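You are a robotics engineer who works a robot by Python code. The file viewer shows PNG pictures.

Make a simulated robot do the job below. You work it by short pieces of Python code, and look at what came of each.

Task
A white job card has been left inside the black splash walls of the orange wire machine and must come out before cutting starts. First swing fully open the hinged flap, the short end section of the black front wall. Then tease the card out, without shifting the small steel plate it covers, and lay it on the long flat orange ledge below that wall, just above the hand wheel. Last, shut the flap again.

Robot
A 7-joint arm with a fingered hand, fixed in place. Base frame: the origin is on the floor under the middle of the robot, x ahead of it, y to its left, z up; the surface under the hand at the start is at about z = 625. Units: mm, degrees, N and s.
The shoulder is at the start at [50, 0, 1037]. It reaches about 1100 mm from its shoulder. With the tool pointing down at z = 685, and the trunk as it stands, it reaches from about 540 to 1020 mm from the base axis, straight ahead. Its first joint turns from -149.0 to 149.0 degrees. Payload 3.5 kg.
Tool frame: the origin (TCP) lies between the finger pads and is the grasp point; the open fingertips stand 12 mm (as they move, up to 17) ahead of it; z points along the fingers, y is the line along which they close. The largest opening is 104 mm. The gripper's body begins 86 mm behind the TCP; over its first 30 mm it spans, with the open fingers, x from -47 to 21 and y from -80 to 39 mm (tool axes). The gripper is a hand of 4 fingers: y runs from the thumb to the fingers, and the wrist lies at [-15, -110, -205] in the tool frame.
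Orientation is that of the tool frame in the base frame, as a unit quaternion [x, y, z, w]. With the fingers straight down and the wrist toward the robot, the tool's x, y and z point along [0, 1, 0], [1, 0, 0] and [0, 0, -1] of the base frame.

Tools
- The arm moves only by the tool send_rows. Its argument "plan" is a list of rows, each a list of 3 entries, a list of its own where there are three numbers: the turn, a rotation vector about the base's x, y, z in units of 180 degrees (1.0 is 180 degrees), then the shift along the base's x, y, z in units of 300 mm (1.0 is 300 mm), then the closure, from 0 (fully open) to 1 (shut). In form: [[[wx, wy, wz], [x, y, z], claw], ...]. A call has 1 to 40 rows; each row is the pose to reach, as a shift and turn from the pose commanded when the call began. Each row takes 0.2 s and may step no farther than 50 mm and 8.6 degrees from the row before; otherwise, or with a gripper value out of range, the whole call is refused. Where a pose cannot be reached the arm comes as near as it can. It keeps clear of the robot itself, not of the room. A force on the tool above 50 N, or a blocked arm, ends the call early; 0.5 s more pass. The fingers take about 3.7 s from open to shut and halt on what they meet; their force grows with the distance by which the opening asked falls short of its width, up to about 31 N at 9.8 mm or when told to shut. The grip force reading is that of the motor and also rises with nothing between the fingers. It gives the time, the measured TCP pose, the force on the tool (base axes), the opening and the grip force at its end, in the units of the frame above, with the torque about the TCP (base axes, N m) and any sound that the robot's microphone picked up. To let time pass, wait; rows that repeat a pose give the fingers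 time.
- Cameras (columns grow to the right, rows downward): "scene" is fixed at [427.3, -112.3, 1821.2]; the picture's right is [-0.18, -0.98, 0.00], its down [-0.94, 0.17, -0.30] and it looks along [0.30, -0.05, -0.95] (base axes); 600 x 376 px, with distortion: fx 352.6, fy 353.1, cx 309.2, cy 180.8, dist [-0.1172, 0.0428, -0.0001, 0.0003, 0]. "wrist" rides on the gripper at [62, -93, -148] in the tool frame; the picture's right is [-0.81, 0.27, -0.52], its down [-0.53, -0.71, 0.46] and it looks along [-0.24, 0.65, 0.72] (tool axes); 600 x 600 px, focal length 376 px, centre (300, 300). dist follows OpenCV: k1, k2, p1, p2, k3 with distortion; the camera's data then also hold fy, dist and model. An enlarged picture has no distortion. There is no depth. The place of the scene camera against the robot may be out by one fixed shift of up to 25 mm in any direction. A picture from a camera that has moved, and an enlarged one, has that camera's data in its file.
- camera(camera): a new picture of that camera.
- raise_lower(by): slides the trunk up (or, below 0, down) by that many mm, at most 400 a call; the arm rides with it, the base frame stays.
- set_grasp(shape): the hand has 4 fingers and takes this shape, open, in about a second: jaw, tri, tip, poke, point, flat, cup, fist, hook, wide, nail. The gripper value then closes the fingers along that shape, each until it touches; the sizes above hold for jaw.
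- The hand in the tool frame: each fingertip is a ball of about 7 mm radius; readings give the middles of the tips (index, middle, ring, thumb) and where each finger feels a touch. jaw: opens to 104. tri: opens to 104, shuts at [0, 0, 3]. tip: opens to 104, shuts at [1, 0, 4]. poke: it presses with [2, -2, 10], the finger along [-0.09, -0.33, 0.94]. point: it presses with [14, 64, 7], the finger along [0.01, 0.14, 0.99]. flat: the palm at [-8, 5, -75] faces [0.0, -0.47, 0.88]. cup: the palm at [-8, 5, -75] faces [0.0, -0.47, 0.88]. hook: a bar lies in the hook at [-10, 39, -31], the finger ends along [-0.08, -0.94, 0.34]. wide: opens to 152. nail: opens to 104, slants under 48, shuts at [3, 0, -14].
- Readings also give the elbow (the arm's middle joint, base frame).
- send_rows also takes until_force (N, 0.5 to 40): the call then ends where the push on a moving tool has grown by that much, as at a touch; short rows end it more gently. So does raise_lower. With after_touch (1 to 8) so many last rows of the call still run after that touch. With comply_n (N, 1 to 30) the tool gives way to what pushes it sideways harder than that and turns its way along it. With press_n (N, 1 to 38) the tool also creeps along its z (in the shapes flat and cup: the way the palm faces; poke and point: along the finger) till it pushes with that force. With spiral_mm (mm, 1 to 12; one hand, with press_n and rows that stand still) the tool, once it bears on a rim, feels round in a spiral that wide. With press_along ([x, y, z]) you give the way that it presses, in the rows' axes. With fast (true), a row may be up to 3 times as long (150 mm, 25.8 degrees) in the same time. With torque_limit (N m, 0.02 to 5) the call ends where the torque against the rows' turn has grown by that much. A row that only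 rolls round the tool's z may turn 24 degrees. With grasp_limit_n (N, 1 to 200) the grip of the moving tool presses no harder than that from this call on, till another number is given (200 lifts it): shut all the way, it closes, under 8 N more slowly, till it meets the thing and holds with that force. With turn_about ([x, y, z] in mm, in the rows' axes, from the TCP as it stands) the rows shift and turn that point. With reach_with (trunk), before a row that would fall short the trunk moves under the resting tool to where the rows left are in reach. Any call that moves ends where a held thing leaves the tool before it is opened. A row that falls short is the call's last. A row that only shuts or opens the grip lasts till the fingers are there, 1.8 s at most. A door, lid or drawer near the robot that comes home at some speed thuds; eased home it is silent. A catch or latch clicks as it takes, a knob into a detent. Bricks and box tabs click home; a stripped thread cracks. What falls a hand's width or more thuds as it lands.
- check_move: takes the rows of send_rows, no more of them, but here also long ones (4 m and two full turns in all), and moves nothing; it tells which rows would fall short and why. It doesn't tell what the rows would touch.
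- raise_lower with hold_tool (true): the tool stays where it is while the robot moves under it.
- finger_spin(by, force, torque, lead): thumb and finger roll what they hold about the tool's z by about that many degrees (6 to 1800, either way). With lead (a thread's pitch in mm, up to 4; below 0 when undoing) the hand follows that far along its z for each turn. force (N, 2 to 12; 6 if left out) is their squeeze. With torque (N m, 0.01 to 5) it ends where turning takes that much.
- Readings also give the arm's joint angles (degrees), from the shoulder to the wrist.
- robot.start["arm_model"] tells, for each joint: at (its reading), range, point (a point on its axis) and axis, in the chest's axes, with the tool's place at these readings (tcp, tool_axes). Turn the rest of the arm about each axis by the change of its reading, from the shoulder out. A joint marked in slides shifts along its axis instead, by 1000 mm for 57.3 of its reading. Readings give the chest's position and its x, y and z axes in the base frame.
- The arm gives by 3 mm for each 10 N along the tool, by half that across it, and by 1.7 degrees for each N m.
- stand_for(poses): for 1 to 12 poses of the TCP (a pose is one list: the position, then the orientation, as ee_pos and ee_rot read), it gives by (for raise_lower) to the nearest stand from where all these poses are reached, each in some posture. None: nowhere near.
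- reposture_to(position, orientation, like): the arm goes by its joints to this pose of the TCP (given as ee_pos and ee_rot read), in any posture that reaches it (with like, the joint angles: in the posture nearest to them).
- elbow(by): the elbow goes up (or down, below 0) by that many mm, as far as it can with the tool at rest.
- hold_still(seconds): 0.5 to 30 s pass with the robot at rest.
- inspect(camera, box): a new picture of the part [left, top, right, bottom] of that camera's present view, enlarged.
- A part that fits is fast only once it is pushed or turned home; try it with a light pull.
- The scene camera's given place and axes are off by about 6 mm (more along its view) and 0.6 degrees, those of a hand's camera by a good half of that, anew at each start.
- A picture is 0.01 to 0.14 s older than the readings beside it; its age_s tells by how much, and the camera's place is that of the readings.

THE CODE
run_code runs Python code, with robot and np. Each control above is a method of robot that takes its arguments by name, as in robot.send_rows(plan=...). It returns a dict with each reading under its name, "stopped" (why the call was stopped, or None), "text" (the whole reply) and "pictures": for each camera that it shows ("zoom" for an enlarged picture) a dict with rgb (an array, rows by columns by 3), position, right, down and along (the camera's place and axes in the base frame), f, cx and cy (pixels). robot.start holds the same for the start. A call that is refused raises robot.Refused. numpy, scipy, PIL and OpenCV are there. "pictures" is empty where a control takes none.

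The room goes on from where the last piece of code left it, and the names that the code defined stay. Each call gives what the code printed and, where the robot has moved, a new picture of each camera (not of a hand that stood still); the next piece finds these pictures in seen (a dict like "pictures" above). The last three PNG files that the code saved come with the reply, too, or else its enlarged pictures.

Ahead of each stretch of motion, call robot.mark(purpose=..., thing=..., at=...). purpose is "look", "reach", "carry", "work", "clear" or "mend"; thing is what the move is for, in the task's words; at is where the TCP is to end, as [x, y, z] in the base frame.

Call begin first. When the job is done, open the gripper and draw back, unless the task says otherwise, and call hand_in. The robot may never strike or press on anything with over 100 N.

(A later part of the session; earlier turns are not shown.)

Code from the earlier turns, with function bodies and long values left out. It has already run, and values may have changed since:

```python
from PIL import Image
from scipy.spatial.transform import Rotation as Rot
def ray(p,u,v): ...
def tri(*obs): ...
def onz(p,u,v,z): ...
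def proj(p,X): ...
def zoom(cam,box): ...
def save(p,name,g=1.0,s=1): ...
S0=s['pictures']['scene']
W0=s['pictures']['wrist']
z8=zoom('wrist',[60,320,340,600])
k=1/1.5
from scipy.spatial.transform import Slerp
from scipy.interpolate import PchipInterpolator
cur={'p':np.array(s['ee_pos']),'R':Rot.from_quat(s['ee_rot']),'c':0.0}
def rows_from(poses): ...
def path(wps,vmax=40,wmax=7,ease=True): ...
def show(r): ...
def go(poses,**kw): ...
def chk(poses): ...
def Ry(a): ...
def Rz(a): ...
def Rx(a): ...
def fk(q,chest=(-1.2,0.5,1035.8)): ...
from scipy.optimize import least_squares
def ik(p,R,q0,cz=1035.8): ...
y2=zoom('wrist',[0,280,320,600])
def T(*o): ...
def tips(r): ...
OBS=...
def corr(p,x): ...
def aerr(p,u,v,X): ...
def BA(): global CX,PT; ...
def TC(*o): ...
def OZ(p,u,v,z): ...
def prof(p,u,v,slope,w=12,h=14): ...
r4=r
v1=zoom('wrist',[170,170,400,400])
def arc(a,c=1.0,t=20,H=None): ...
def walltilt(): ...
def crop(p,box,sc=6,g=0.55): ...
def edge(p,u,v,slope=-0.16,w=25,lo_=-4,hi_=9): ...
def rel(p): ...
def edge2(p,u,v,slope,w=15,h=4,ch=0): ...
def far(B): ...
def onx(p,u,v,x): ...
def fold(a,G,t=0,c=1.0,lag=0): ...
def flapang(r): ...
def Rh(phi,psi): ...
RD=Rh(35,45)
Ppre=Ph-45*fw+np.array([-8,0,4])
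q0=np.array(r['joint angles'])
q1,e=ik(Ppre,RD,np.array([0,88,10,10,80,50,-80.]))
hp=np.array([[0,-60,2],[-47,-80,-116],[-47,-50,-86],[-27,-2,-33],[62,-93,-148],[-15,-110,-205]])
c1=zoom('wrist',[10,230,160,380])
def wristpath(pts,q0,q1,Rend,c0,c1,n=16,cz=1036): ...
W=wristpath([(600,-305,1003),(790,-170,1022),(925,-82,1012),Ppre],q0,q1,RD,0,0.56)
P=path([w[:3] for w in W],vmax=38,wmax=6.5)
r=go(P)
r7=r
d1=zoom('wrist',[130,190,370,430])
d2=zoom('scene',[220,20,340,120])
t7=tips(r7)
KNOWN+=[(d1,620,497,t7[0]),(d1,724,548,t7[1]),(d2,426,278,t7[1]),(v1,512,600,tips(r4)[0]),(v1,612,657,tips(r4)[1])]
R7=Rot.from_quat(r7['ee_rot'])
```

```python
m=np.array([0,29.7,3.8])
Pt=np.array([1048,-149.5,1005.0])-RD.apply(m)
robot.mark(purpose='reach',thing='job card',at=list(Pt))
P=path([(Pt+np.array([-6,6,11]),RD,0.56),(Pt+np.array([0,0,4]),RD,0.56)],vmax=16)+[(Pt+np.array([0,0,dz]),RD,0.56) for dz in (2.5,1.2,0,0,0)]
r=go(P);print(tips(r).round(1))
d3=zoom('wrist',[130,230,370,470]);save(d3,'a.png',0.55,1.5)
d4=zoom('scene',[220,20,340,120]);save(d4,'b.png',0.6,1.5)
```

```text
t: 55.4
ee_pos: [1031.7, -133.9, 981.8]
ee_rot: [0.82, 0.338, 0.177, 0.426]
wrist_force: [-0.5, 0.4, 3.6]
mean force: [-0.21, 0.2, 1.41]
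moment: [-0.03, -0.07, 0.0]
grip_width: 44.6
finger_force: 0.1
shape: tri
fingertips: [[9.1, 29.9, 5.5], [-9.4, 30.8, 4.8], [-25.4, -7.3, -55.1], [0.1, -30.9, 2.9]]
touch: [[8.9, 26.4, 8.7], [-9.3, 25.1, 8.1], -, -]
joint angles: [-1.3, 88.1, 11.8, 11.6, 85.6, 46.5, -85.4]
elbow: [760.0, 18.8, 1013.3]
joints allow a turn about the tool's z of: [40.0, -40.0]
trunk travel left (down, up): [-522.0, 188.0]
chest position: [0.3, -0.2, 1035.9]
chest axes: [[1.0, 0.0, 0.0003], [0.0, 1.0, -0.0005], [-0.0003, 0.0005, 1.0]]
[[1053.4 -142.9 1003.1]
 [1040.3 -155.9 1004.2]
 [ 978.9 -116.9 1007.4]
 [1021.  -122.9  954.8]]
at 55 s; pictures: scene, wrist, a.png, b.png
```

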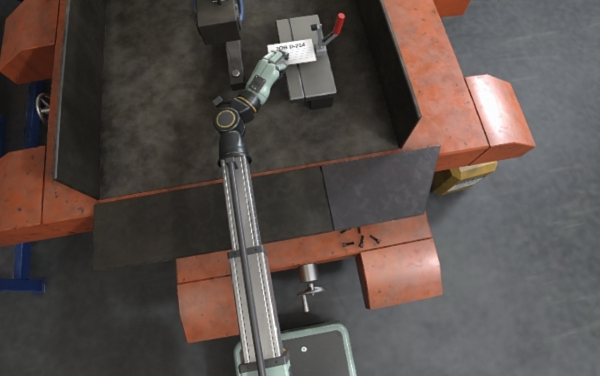

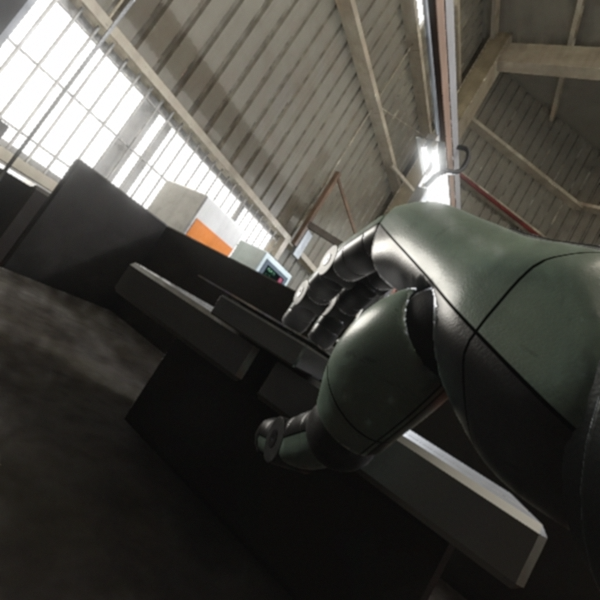

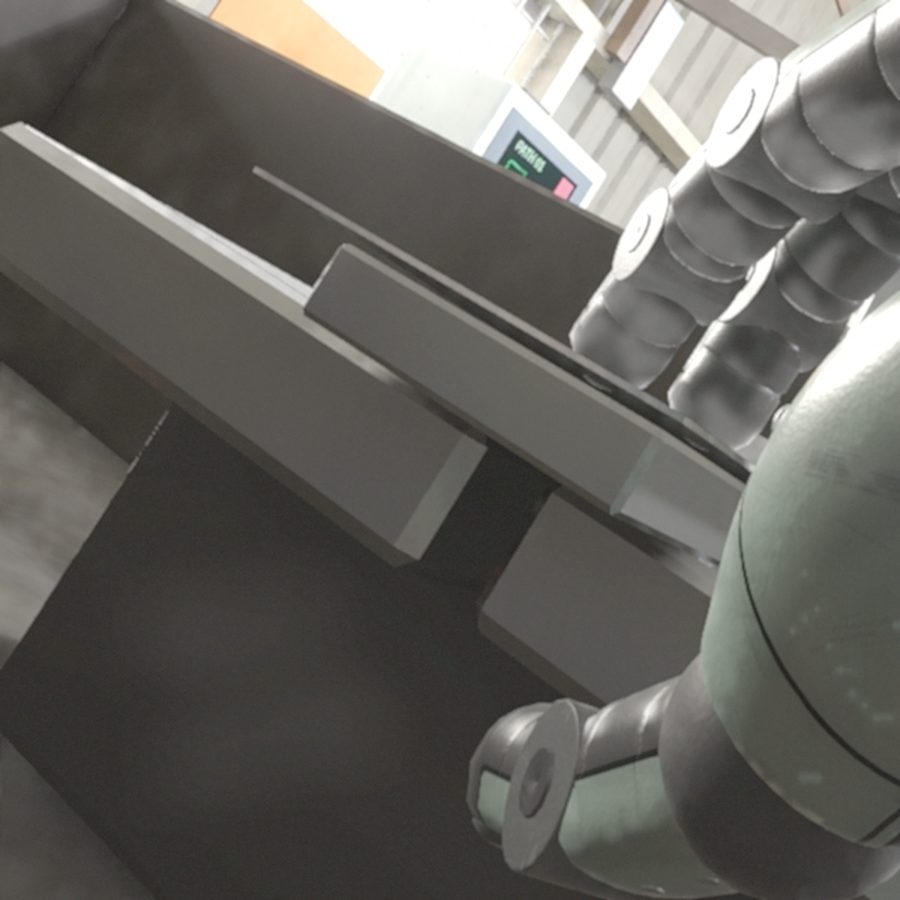

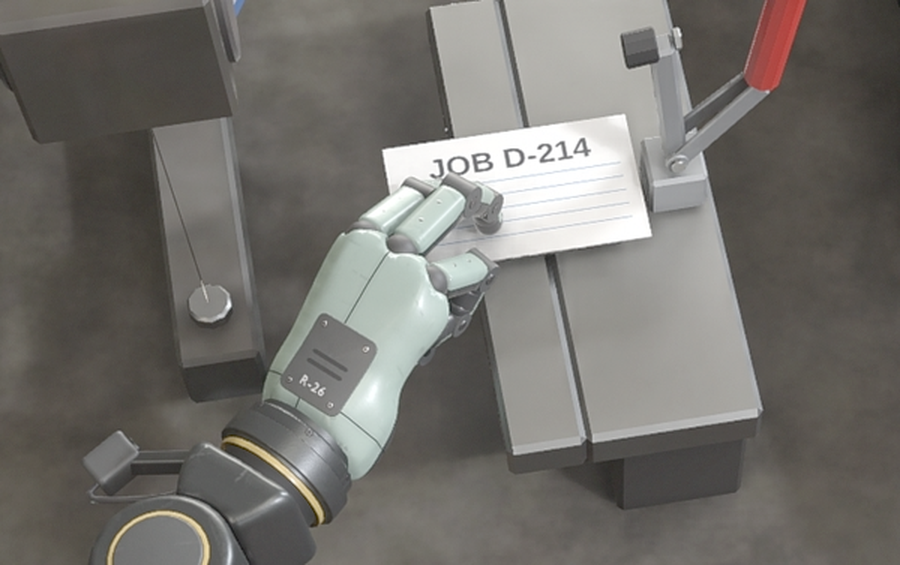

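```python
r8=r
dd=np.array([-4,22,0.])
robot.mark(purpose='work',thing='job card',at=list(Pt+dd))
P=[(Pt+dd*f+np.array([0,0,0.6]),RD,0.56) for f in (0.06,0.16,0.28,0.4)]
r=go(P);print(tips(r).round(1))
d5=zoom('wrist',[130,230,370,470]);save(d5,'a.png',0.55,1.5)
d6=zoom('scene',[220,20,340,120]);save(d6,'b.png',0.6,1.5)
def ony(p,u,v,y):
    o,d=ray(corr(p,CX),u*k,v*k);return (o+d*(y-o[1])/d[1]).round(1)
REF={'plateBL':ony(d3,305,313,-121),'plateFL':ony(d3,612,514,-121),'tslot':ony(d3,395,545,-142),'tslot2':ony(d3,482,610,-142)}
print(REF,{n:proj(corr(d5,CX),X)*1.5 for n,X in REF.items()})
```

```text
t: 56.6
ee_pos: [1031.4, -125.5, 982.8]
ee_rot: [0.821, 0.338, 0.177, 0.426]
wrist_force: [0.2, -0.7, 2.3]
moment: [-0.04, -0.05, 0.01]
grip_width: 45.0
finger_force: 0.0
shape: tri
fingertips: [[8.5, 30.2, 3.8], [-8.7, 30.1, 4.4], [-25.4, -7.3, -55.1], [0.1, -30.9, 2.9]]
touch: [[8.7, 25.2, 8.1], [-8.3, 25.4, 6.8], -, -]
joint angles: [-1.9, 88.1, 11.8, 11.6, 85.6, 47.2, -85.5]
elbow: [755.8, 24.8, 1016.5]
joints allow a turn about the tool's z of: [40.0, -40.0]
trunk travel left (down, up): [-522.0, 188.0]
chest position: [0.4, -0.3, 1035.9]
chest axes: [[1.0, 0.0, 0.0002], [0.0, 1.0, -0.0004], [-0.0002, 0.0004, 1.0]]
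[[1051.8 -134.1 1005.3]
 [1039.9 -146.5 1004.9]
 [ 978.6 -108.5 1008.4]
 [1020.7 -114.5  955.8]]
{'plateBL': array([1086.8, -121. ,  985.6]), 'plateFL': array([1029.8, -121. ,  985.7]), 'tslot': array([1067.4, -142. ,  964. ]), 'tslot2': array([1049.7, -142. ,  964. ])} {'plateBL': array([332.85, 332.25]), 'plateFL': array([631.35, 527.4 ]), 'tslot': array([418.95, 554.7 ]), 'tslot2': array([503.55, 617.85])}
at 57 s; pictures: scene, wrist, a.png, b.png
```

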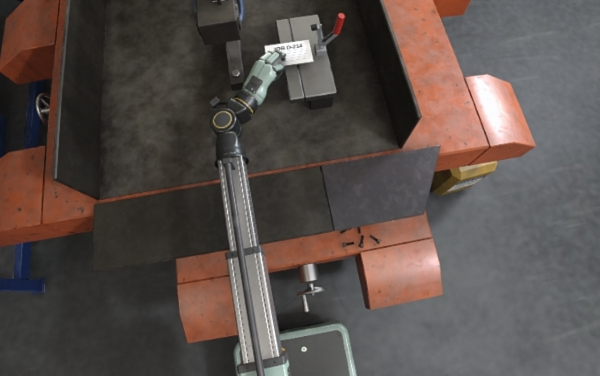

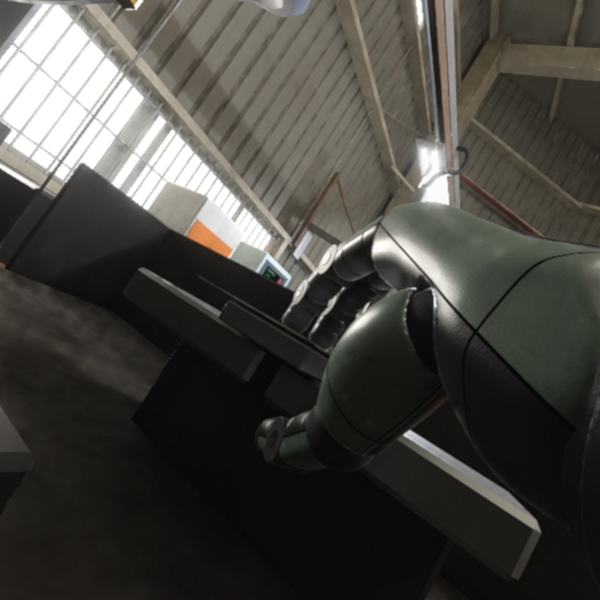

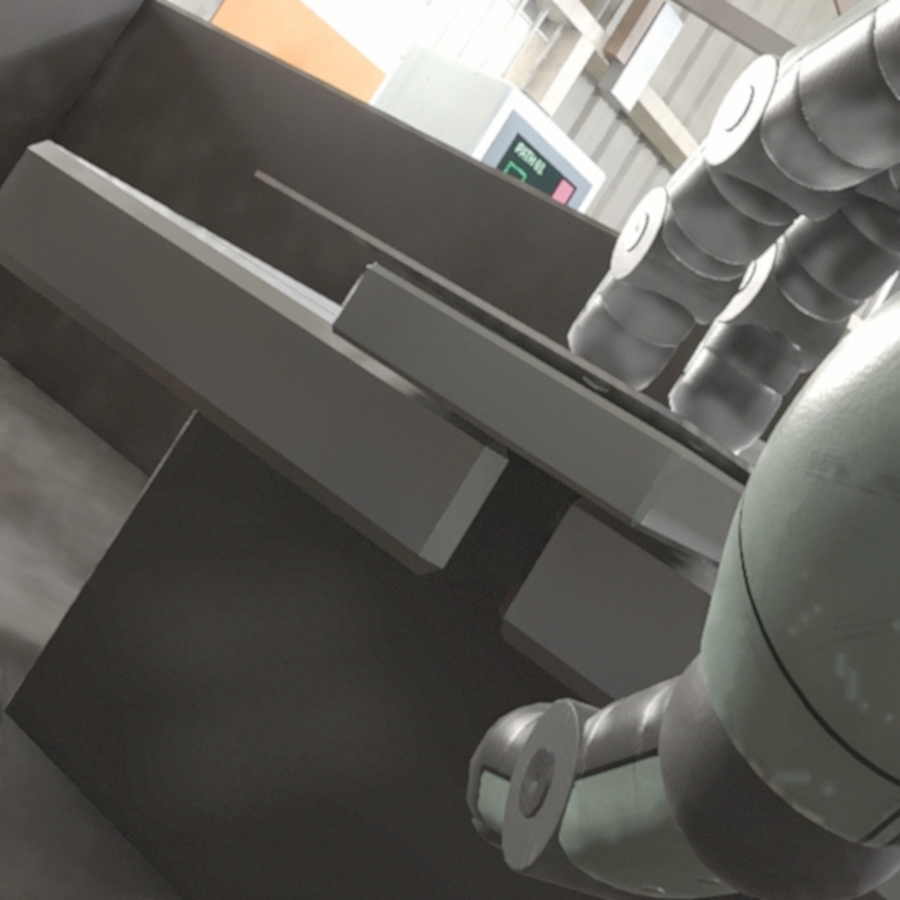

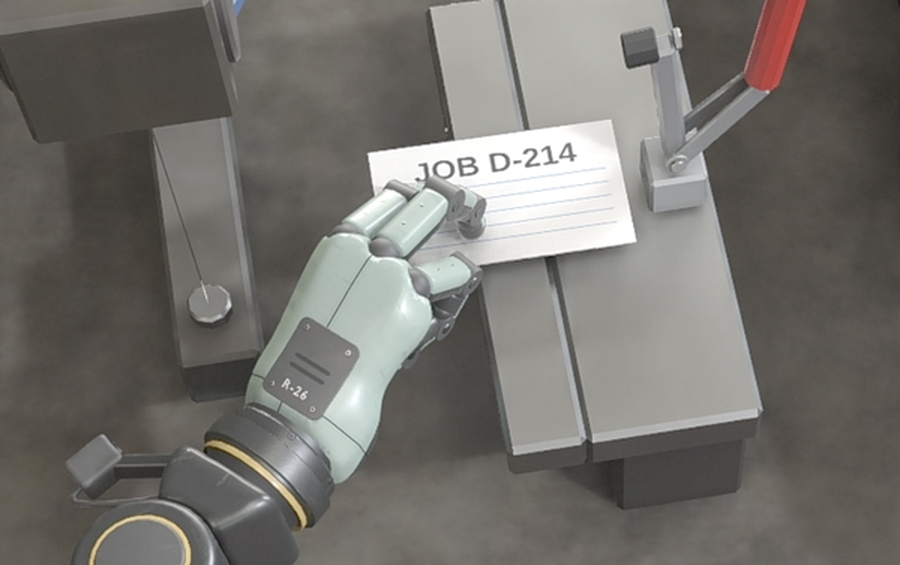

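```python
P=[(Pt+dd*f+np.array([0,0,0.7]),RD,0.56) for f in (0.48,0.62,0.78,0.94,1.05)]
r=go(P);r9=r;print(tips(r).round(1))
d7=zoom('wrist',[130,230,370,470]);save(d7,'a.png',0.55,1.5)
d8=zoom('scene',[220,20,340,120]);save(d8,'b.png',0.6,1.5)
print({n:proj(corr(d7,CX),X)*1.5 for n,X in REF.items()})
```

```text
t: 58.1
ee_pos: [1029.0, -111.0, 983.8]
ee_rot: [0.82, 0.337, 0.177, 0.427]
wrist_force: [-0.7, -0.7, 1.6]
moment: [0.02, 0.0, -0.02]
grip_width: 45.2
finger_force: 0.0
shape: tri
fingertips: [[8.5, 30.2, 3.8], [-8.7, 30.1, 4.4], [-25.4, -7.3, -55.1], [0.1, -30.9, 2.9]]
touch: [[9.4, 25.3, 7.7], [-9.0, 24.7, 7.0], -, -]
joint angles: [-2.9, 88.2, 11.7, 11.6, 85.7, 48.2, -85.7]
elbow: [755.2, 38.2, 1016.6]
joints allow a turn about the tool's z of: [40.0, -40.0]
trunk travel left (down, up): [-522.0, 188.0]
chest position: [0.5, -0.3, 1035.9]
chest axes: [[1.0, 0.0, 0.0001], [0.0, 1.0, -0.0004], [-0.0001, 0.0004, 1.0]]
[[1049.4 -119.5 1006.4]
 [1037.5 -132.  1005.9]
 [ 976.2  -93.9 1009.3]
 [1018.3 -100.   956.8]]
{'plateBL': array([374.55, 361.65]), 'plateFL': array([658.35, 547.2 ]), 'tslot': array([454.2, 570.3]), 'tslot2': array([535.05, 630.  ])}
at 58 s; pictures: scene, wrist, a.png, b.png
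```

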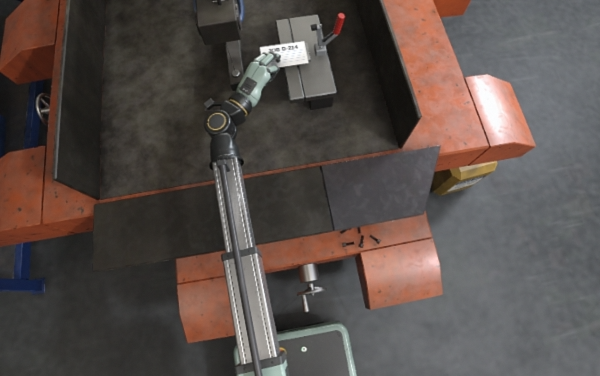

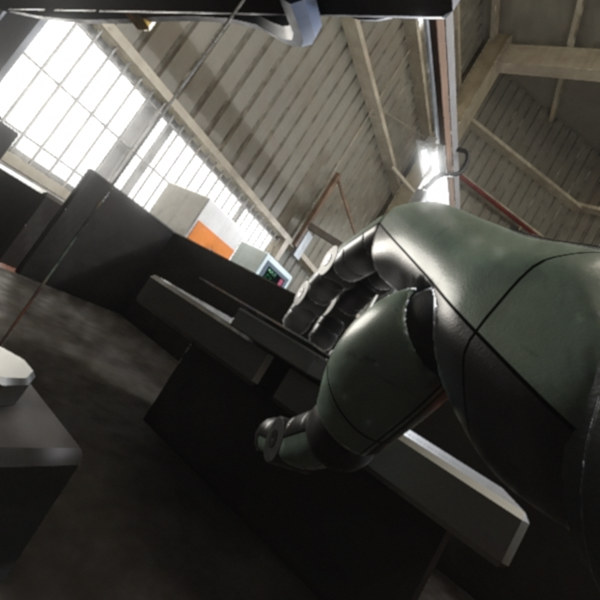

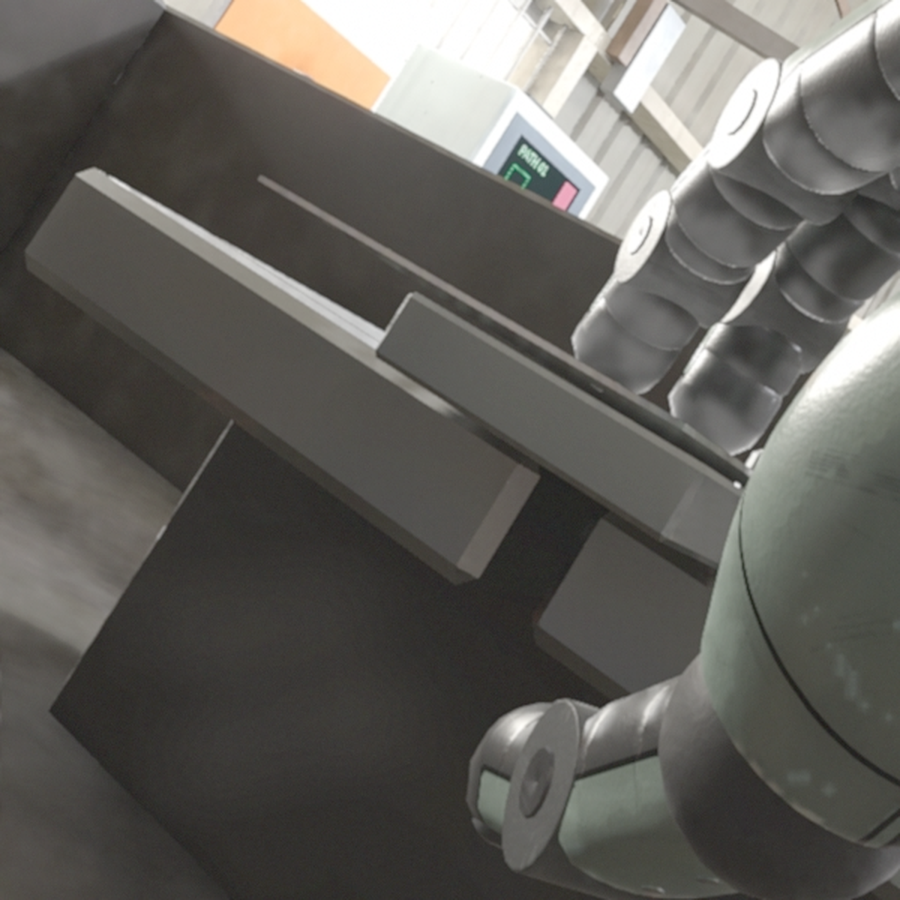

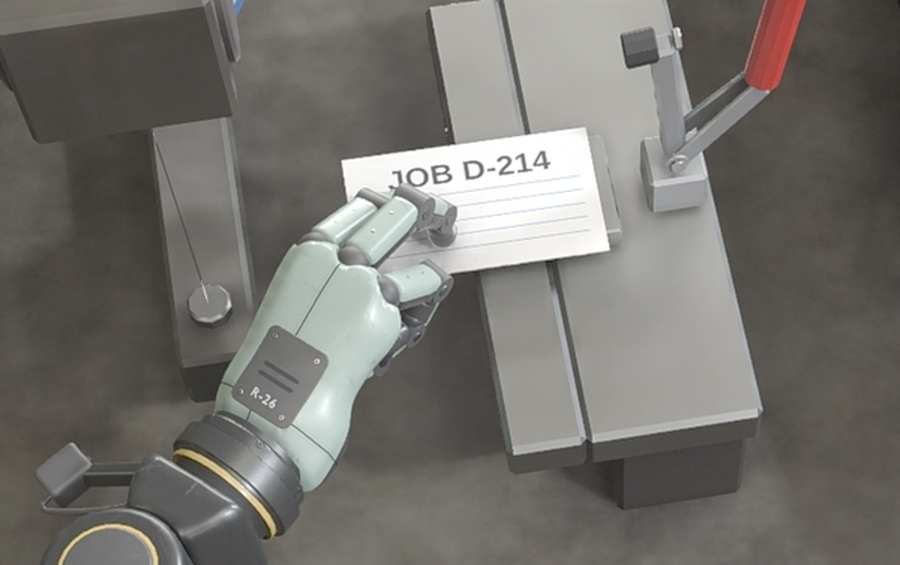

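```python
cb=[OZ(d8,342,160,999.4),OZ(d8,587,127,999.4),OZ(d8,610,251,999.4)];cFL=cb[0]+cb[2]-cb[1];print(cb,cFL)
PLATE0=[OZ(d8,603,137,998.4),OZ(d8,622,232,998.4)];print(PLATE0)
RP=Rh(15,45)
Cp=np.array([cFL[0]+18.5,cFL[1]-18.5,1001.5]);Pp=Cp-RP.apply([0,0,3.5]);print(Cp,Pp)
robot.mark(purpose='reach',thing='job card',at=list(Pp))
P=path([(cur['p']+np.array([0,0,7]),RD,0.56),(Pp,RP,0.72)],vmax=8,wmax=4)
r=go(P+[(Pp,RP,1.0)],grasp_limit_n=5);print(tips(r).round(1))
e1=zoom('wrist',[130,230,370,470]);save(e1,'a.png',0.55,1.5)
e2=zoom('scene',[220,20,340,120]);save(e2,'b.png',0.6,1.5)
```

```text
[array([1093.8,  -86.1,  999.4]), array([1092.1, -213.8,  999.4]), array([1015.5, -212.4,  999.4])] [1017.2  -84.7  999.4]
[array([1085.3, -221. ,  998.4]), array([1026.3, -220.5,  998.4])]
[1035.7 -103.2 1001.5] [1033.30945554 -100.80945554 1002.40586666]
t: 62.3
ee_pos: [1032.4, -99.9, 1002.0]
ee_rot: [0.733, 0.3, 0.232, 0.564]
wrist_force: [0.7, 0.9, 0.0]
moment: [-0.02, -0.02, -0.04]
grip_width: 0.9
finger_force: 5.2
shape: tri
fingertips: [[9.0, 6.6, 4.3], [-8.2, 5.9, 4.2], [-24.5, -7.9, -60.1], [-0.4, -8.5, 3.0]]
touch: [[8.8, 1.2, 5.6], [-8.7, 1.3, 5.6], -, [0.1, -2.4, 1.1]]
joint angles: [-3.5, 83.8, 12.1, 11.9, 57.7, 55.6, -65.0]
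elbow: [760.9, 43.4, 959.0]
joints allow a turn about the tool's z of: [30.0, -60.0]
trunk travel left (down, up): [-522.0, 188.0]
chest position: [0.6, -0.2, 1035.9]
chest axes: [[1.0, 0.0, 0.0], [0.0, 1.0, -0.0004], [0.0, 0.0004, 1.0]]
[[1042.9  -97.7 1007.3]
 [1030.5 -109.6 1006.6]
 [ 972.7  -74.3 1009.7]
 [1032.6 -100.7  993. ]]
at 62 s; pictures: scene, wrist, a.png, b.png
```

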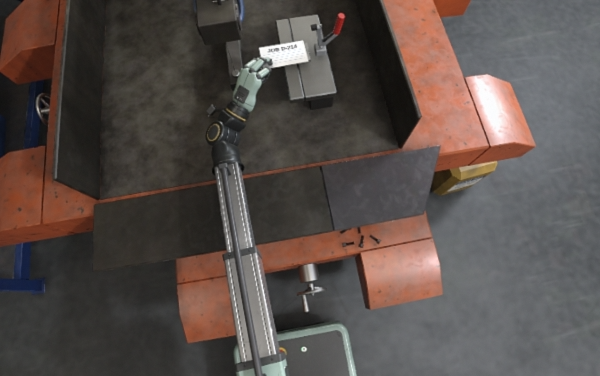

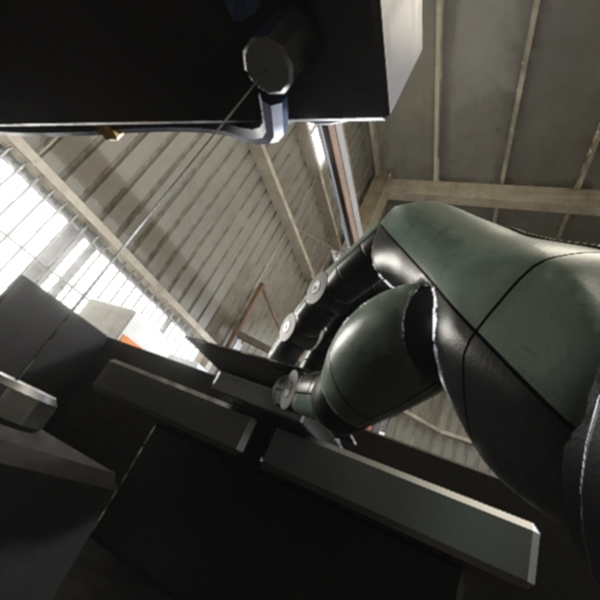

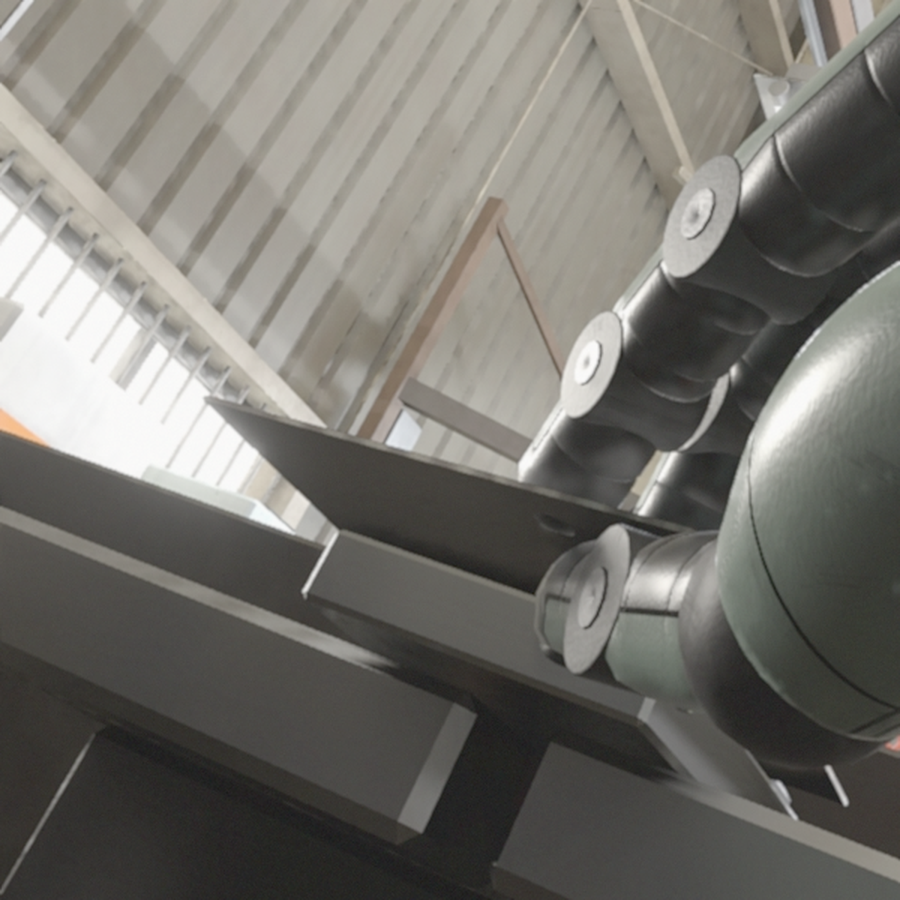

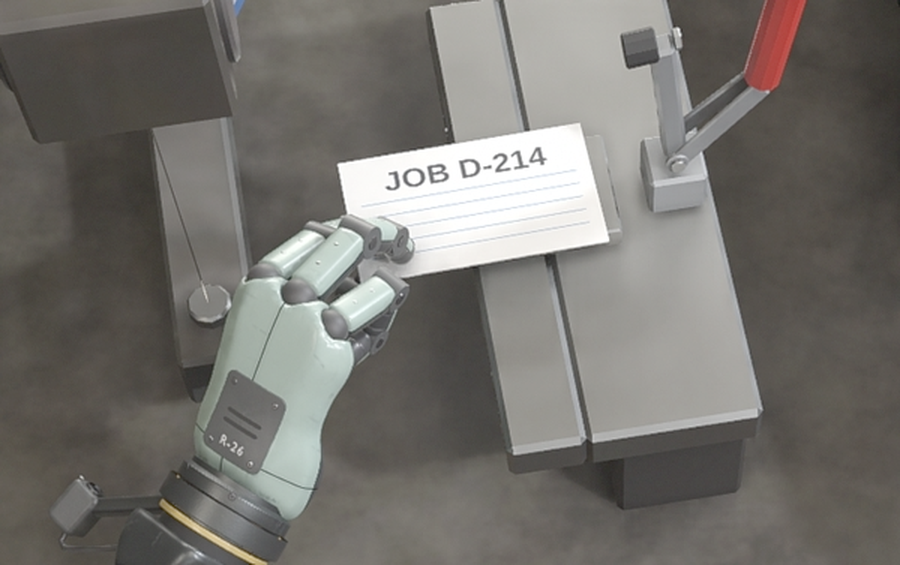

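```python
robot.mark(purpose='carry',thing='job card',at=[960,-100,1052])
P=path([(Pp+np.array([-2,0,28]),RP,1.0),(Pp+np.array([-25,0,46]),RP,1.0),((960,-100,1052),RP,1.0)],vmax=14)
r=go(P);r10=r
e3=zoom('wrist',[130,250,430,550]);save(e3,'a.png',0.55,1.5)
e4=zoom('scene',[220,20,340,120]);save(e4,'b.png',0.6,1.5)
```

```text
t: 64.8
ee_pos: [958.8, -99.8, 1052.7]
ee_rot: [0.733, 0.301, 0.232, 0.564]
wrist_force: [-0.1, 0.4, -0.7]
moment: [-0.02, -0.01, 0.0]
grip_width: 0.3
finger_force: 5.4
shape: tri
fingertips: [[9.0, 6.6, 4.3], [-8.2, 5.9, 4.2], [-24.4, -6.3, -64.2], [-0.4, -8.5, 3.0]]
touch: [[10.2, 0.0, 3.9], [-8.3, 0.7, 4.2], -, [0.2, -2.4, 2.6]]
joint angles: [-3.9, 87.0, 9.9, 9.7, 59.8, 54.2, -68.5]
elbow: [688.6, 42.9, 1006.7]
joints allow a turn about the tool's z of: [210.0, -50.0]
trunk travel left (down, up): [-522.0, 188.0]
chest position: [0.5, -0.2, 1035.9]
chest axes: [[1.0, 0.0, 0.0001], [0.0, 1.0, -0.0004], [-0.0001, 0.0004, 1.0]]
at 65 s; pictures: scene, wrist, a.png, b.png
```

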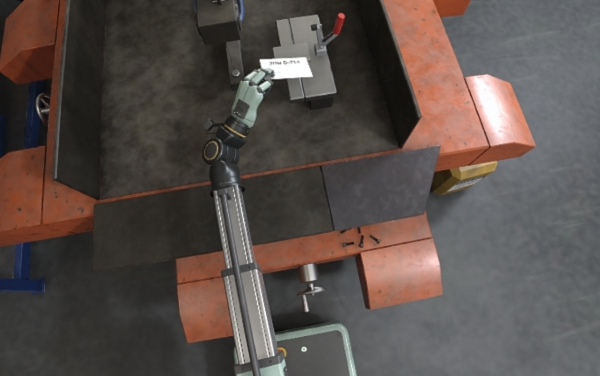

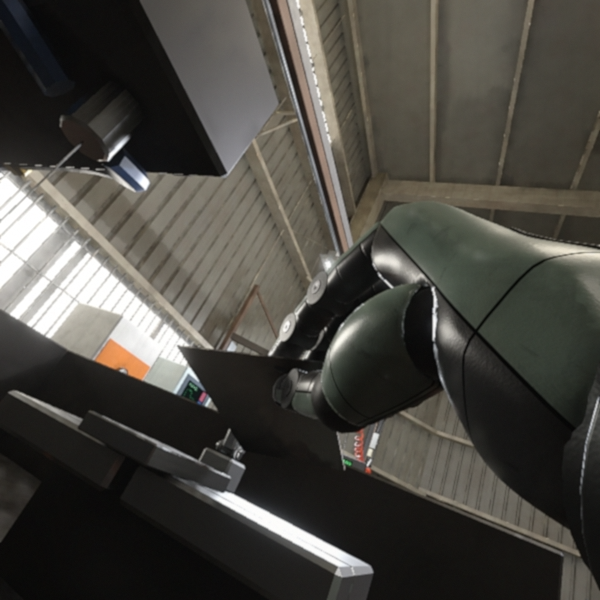

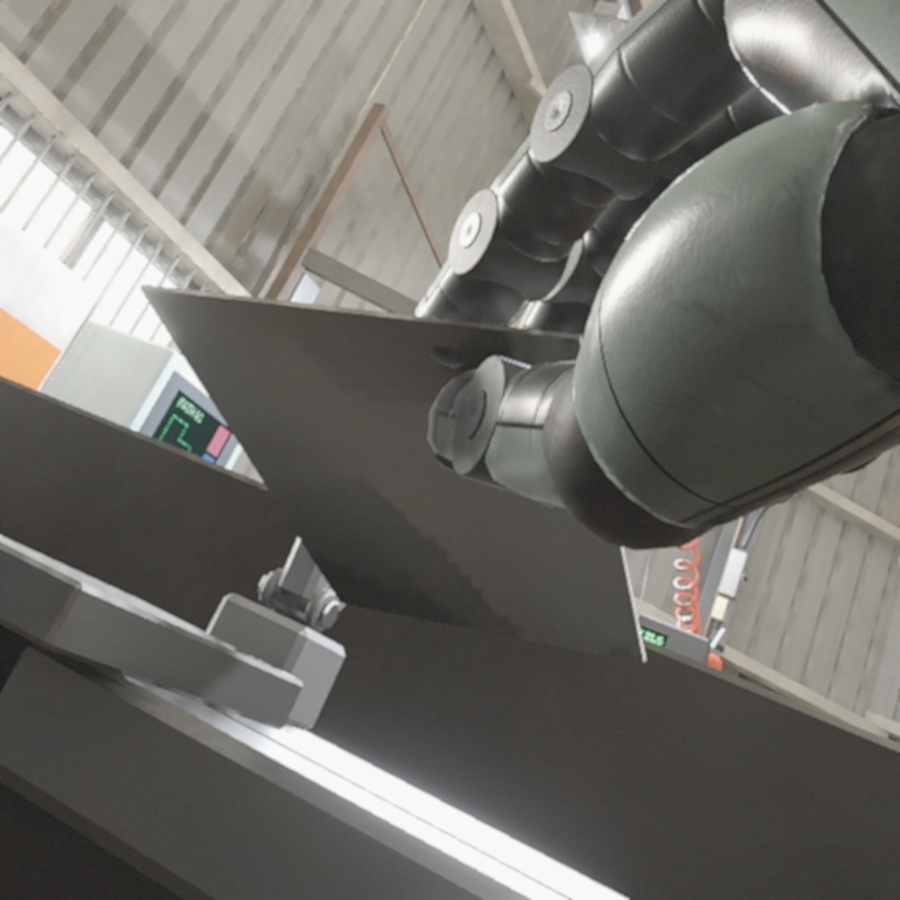

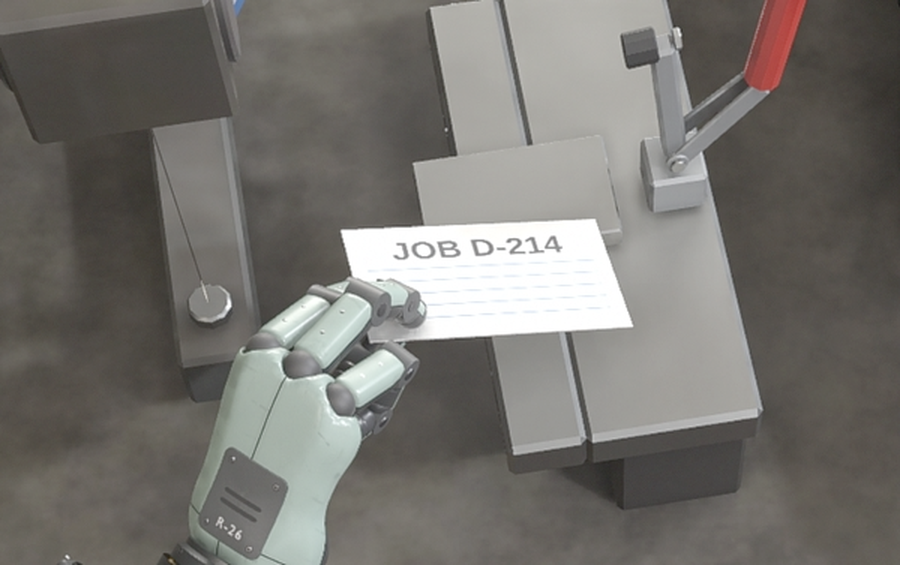

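```python
R10=Rot.from_quat(r10['ee_rot']);p10=np.array(r10['ee_pos'])
CM=np.array([[0,0,0],[76,0,0],[76,-127,0],[0,-127,0.]]) # FL,BL,BR,FR
def fitcard(obs,x0):
    def f(x):
        X=x[:3]+Rot.from_rotvec(x[3:]).apply(CM)
        return np.concatenate([np.prod(aerr(corr(p,CX),u,v,X[i])[1])*aerr(corr(p,CX),u,v,X[i])[0] for i,p,u,v in obs])
    o=least_squares(f,x0);return o.x[:3]+Rot.from_rotvec(o.x[3:]).apply(CM),o.cost
X,c=fitcard([(0,e4,369,343),(1,e4,341,230),(2,e4,595,219),(3,e4,633,326),(1,e3,142,287),(3,e3,646,661)],[943,-85,1055,0,0,0])
CT=R10.inv().apply(X-p10);print(X.round(1),c);print(CT.round(1))
PLATE1=[OZ(e4,414,163,998.4),OZ(e4,603,137,998.4),OZ(e4,622,232,998.4)];print(PLATE1)
f1=zoom('scene',[230,230,390,350]);save(f1,'a.png',0.7,1.5)
f2=zoom('scene',[150,220,380,376]);save(f2,'b.png',0.7,1.5)
Image.fromarray(crop(W0,(0,410,150,560),6,0.7)).save('c.png')
```

```text
[[ 943.5  -86.9 1057.7]
 [1017.8  -81.4 1042.5]
 [1022.  -206.  1018.1]
 [ 947.7 -211.5 1033.3]] 0.7175492189805573
[[ -1.8  -0.3 -20.5]
 [ 54.8  -2.6  30.1]
 [-29.8  -2.7 124.8]
 [-86.4  -0.4  74.2]]
[array([1086.4, -122.3,  998.4]), array([1085.3, -221. ,  998.4]), array([1026.3, -220.5,  998.4])]
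at 65 s; pictures: a.png, b.png, c.png
```

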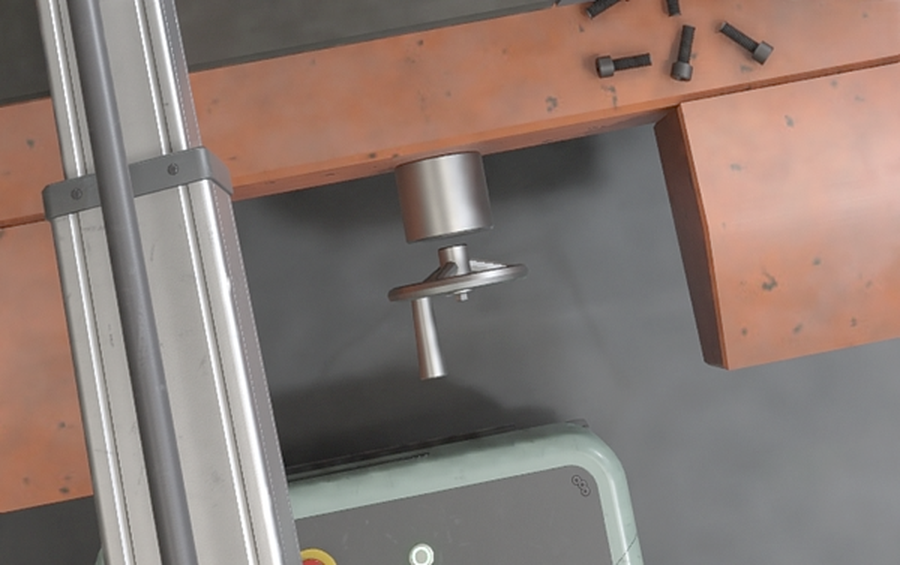

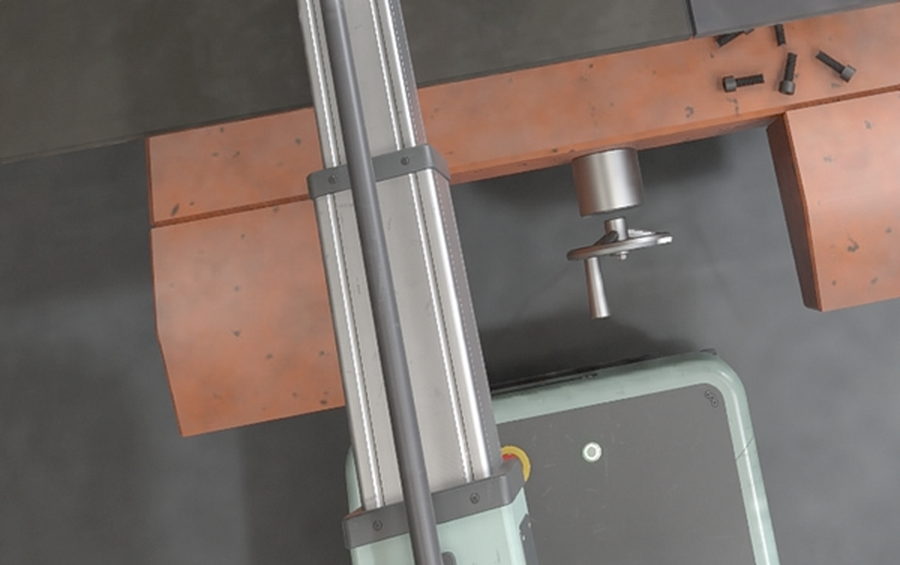

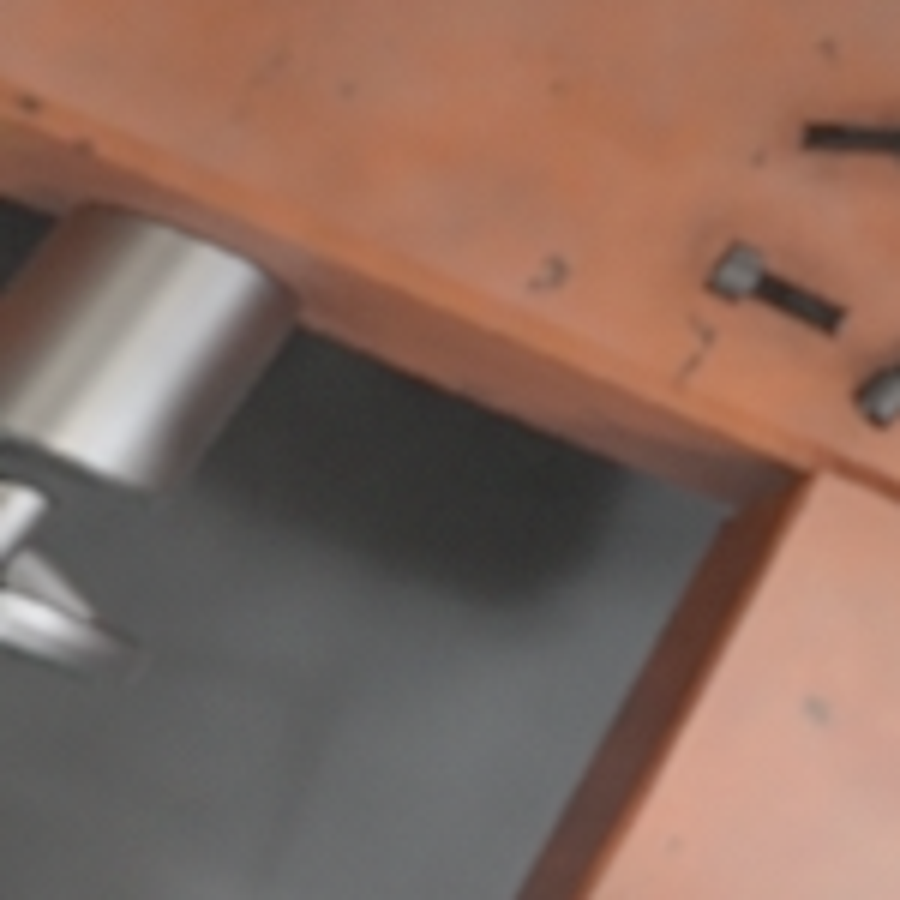

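```python
w0=lambda u,v:(u/6*1.5,(410+v/6)*1.5)
print('ledge edge top',OZ(W0,*w0(0,75),625),OZ(W0,*w0(690,395),625),'chamfer low',OZ(W0,*w0(0,110),618),OZ(W0,*w0(600,380),618))
print('scene edge',OZ(f1,240,176,625),OZ(f1,660,101,625),OZ(f1,240,188,618))
print('face bottom',onx(W0,*w0(620,465),517),onx(f1,650,124,517))
print('hub',onx(W0,*w0(190,232),517),onx(f1,440,155,517),[ (OZ(f1,397,170,z),OZ(f1,483,156,z),OZ(f1,450,236,z)) for z in (540,)])
print('wheel',[(OZ(f1,388,297,z),OZ(f1,528,271,z),OZ(f1,433,378,z)) for z in (540,)])
print('left block',OZ(S0,257*1.5,273*1.5,625),OZ(S0,266*1.5,329*1.5,600),OZ(S0,179*1.5,285*1.5,625),OZ(f2,157,330,625))
print('right block',OZ(f1,680,104,625),OZ(f1,706,220,625),OZ(f1,728,369,600))
print('screw',OZ(f1,597,67,630))
print('wall edge',OZ(f2,697,36,890),OZ(f2,0,164,890))
print('base front',OZ(f1,550,425,300),OZ(f1,550,425,200))
print('bar',TC((z8,531,221),(y2,447,737)))
```

```text
ledge edge top [524.4 -62.9 625. ] [ 522.8 -259.7  625. ] chamfer low [518.2 -67.3 618. ] [ 518.1 -236.5  618. ]
scene edge [523.2  25.4 625. ] [ 522.6 -287.3  625. ] [515.4  27.3 618. ]
face bottom [ 517.  -262.3  488.3] [ 517.  -294.5  497. ]
hub [ 517.  -119.3  568.5] [ 517.  -121.2  567.9] [(array([513.7, -86.4, 540. ]), array([ 512.5, -154.5,  540. ]), array([ 457.8, -118.5,  540. ]))]
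wheel [(array([421.9, -64.1, 540. ]), array([ 422. , -172.9,  540. ]), array([358.9, -88. , 540. ]))]
left block [512.2  50.3 625. ] [331.   49.9 600. ] [515.1 313.5 625. ] [424.3 319.2 625. ]
right block [ 517.9 -301.4  625. ] [ 434.  -301.9  625. ] [ 330.9 -298.4  600. ]
screw [ 554.6 -246.   630. ]
wall edge [ 565.2 -203.1  890. ] [561.6 333.7 890. ]
base front [ 291.  -179.4  300. ] [ 282.5 -184.   200. ]
bar (array([ 714.1, -347. ,  718.3]), [2.1, 2.1])
at 65 s; pictures: none, as the robot has not moved
```

```python
ex=CT[1]-CT[0];ex/=np.linalg.norm(ex);ey=CT[0]-CT[3];ey-=ex*(ey@ex);ey/=np.linalg.norm(ey)
RC=Rot.from_matrix(np.array([ex,ey,np.cross(ex,ey)]))  # tool orientation with card level and aligned
def Rt(th,yaw=0): return Rz(-yaw)*Ry(th)*RC
HP={'knuckle':[20,52,-30],'knuckle2':[-20,52,-30],'mcp':[21,50,-70],'mcp2':[-47,45,-70],'thumbbase':[15,-62,-70],'cam':[62,-93,-148],'wrist':[-15,-110,-205]}
RL=Rt(60);PL=np.array([600,-72,625-RL.apply(CT)[:,2].min()])
print(PL,(PL+RL.apply(CT)).round());print({n:(PL+RL.apply(v)).round().tolist() for n,v in HP.items()})
WP=[((800,-70,1045),Slerp([0,1],Rot.concatenate([RP,Rt(60,25)]))(0.3),1),((590,0,1005),Slerp([0,1],Rot.concatenate([RP,Rt(60,25)]))(0.8),1),((492,35,945),Rt(60,26),1),((482,35,870),Rt(60,26),1),((500,15,790),Rt(60,20),1),(PL+np.array([-15,10,45]),Rt(60,2),1)]
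P=path(WP,vmax=34,wmax=6);print(len(P))
q=np.array(r['joint angles'])
for p,R,c in P:
    q,e=ik(p,R,q);X=p+R.apply(np.vstack([CT,list(HP.values())]))
    dx=np.maximum(563-X[:,0],0);dz=np.maximum(np.abs(X[:,2]-885)-12,0)
    print(p.round(),q,e,np.hypot(dx,dz).min().round())
chk(P+[(PL,RL,1)])
```

```text
[600.         -72.         678.18039688] [[ 592.  -58.  691.]
 [ 630.  -58.  625.]
 [ 630. -185.  625.]
 [ 592. -185.  691.]]
{'knuckle': [642.0, -36.0, 710.0], 'knuckle2': [626.0, -63.0, 735.0], 'mcp': [626.0, -6.0, 731.0], 'mcp2': [595.0, -51.0, 771.0], 'thumbbase': [529.0, -10.0, 676.0], 'cam': [493.0, 80.0, 674.0], 'wrist': [429.0, 71.0, 746.0]}
26
[ 947.  -98. 1052.] [ -4.1  87.3   9.4   9.4  61.2  53.8 -70.7] 0.0 105.0
[ 920.  -94. 1051.] [ -4.9  87.8   8.7   8.7  63.8  54.  -74.8] 0.0 107.0
[ 887.  -89. 1050.] [ -5.9  88.3   7.8   7.8  67.1  54.6 -80. ] 0.0 110.0
[ 855.  -82. 1049.] [ -7.1  88.9   7.    7.   70.4  55.6 -85.1] 0.0 107.0
[ 822.  -75. 1047.] [ -8.4  89.4   6.2   6.2  73.6  57.  -90.2] 0.0 103.0
[ 789.  -67. 1044.] [ -9.9  90.1   5.4   5.4  76.9  58.9 -95.5] 0.0 98.0
[ 757.  -58. 1041.] [ -11.7   90.8    4.7    4.7   80.4   61.3 -101.1] 0.0 93.0
[ 726.  -49. 1037.] [ -13.8   91.3    4.     4.    83.4   64.3 -106.3] 0.0 87.0
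[ 695.  -38. 1031.] [ -16.    91.8    3.5    3.5   86.1   67.7 -111. ] 0.0 80.0
[ 664.  -27. 1025.] [ -18.4   92.1    2.9    2.9   88.5   71.4 -115.3] 0.0 73.0
[ 633.  -15. 1017.] [ -21.    92.3    2.4    2.4   90.6   75.5 -119.1] 0.0 65.0
[ 603.   -4. 1009.] [ -23.6   92.3    2.     2.    92.5   79.9 -122.6] 0.0 56.0
[573.   6. 999.] [ -26.3   92.     1.6    1.6   93.9   84.3 -124.9] 0.0 47.0
[543.  17. 987.] [ -29.2   91.1    1.2    1.2   95.    88.5 -125.8] 0.0 41.0
[516.  28. 972.] [ -32.    89.7    0.9    0.9   96.2   92.7 -126. ] 0.0 26.0
[493.  35. 948.] [ -34.1   87.2    0.7    0.7   98.    96.3 -125.7] 0.0 36.0
[486.  35. 916.] [ -34.7   82.9    0.6    0.6   98.7   96.5 -121.6] 0.0 45.0
[482.  35. 883.] [ -34.9   78.4    0.7    0.7   99.3   96.  -117.1] 0.0 33.0
[483.  33. 849.] [ -34.8   73.8    0.8    0.8   99.2   93.8 -112.9] 0.0 27.0
[490.  26. 818.] [ -33.5   69.5    0.9    0.9   98.3   89.8 -109.1] 0.0 24.0
[501.  14. 788.] [ -31.4   65.5    1.     1.    96.2   84.9 -105.7] 0.0 36.0
[517.  -2. 764.] [ -28.    61.8    1.     1.    91.9   77.  -102.6] 0.0 48.0
[538. -20. 745.] [-23.5  59.3   1.1   1.1  86.7  69.2 -99.8] 0.0 43.0
[561. -41. 732.] [-18.5  57.7   1.2   1.2  80.8  61.6 -97.2] 0.0 48.0
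[577. -55. 726.] [-14.9  57.2   1.4   1.4  76.6  56.7 -95.4] 0.0 54.0
[585. -62. 723.] [-13.2  57.1   1.5   1.5  74.5  54.2 -94.5] 0.0 57.0
would fall short: row 27 (row 27: the arm would meet the robot's body; short by 6.0 mm and 0.0 degrees; the last pose is in reach with the trunk moved by -50.0 mm; with reach_with the robot looks for a place from which the rows are in reach)
fingertips at the last pose, as now bent (base frame): [[609.0, -68.0, 673.0], [602.0, -80.0, 684.0], [562.0, -40.0, 726.0], [593.0, -74.0, 672.0]]
at 65 s; pictures: scene, wrist
```

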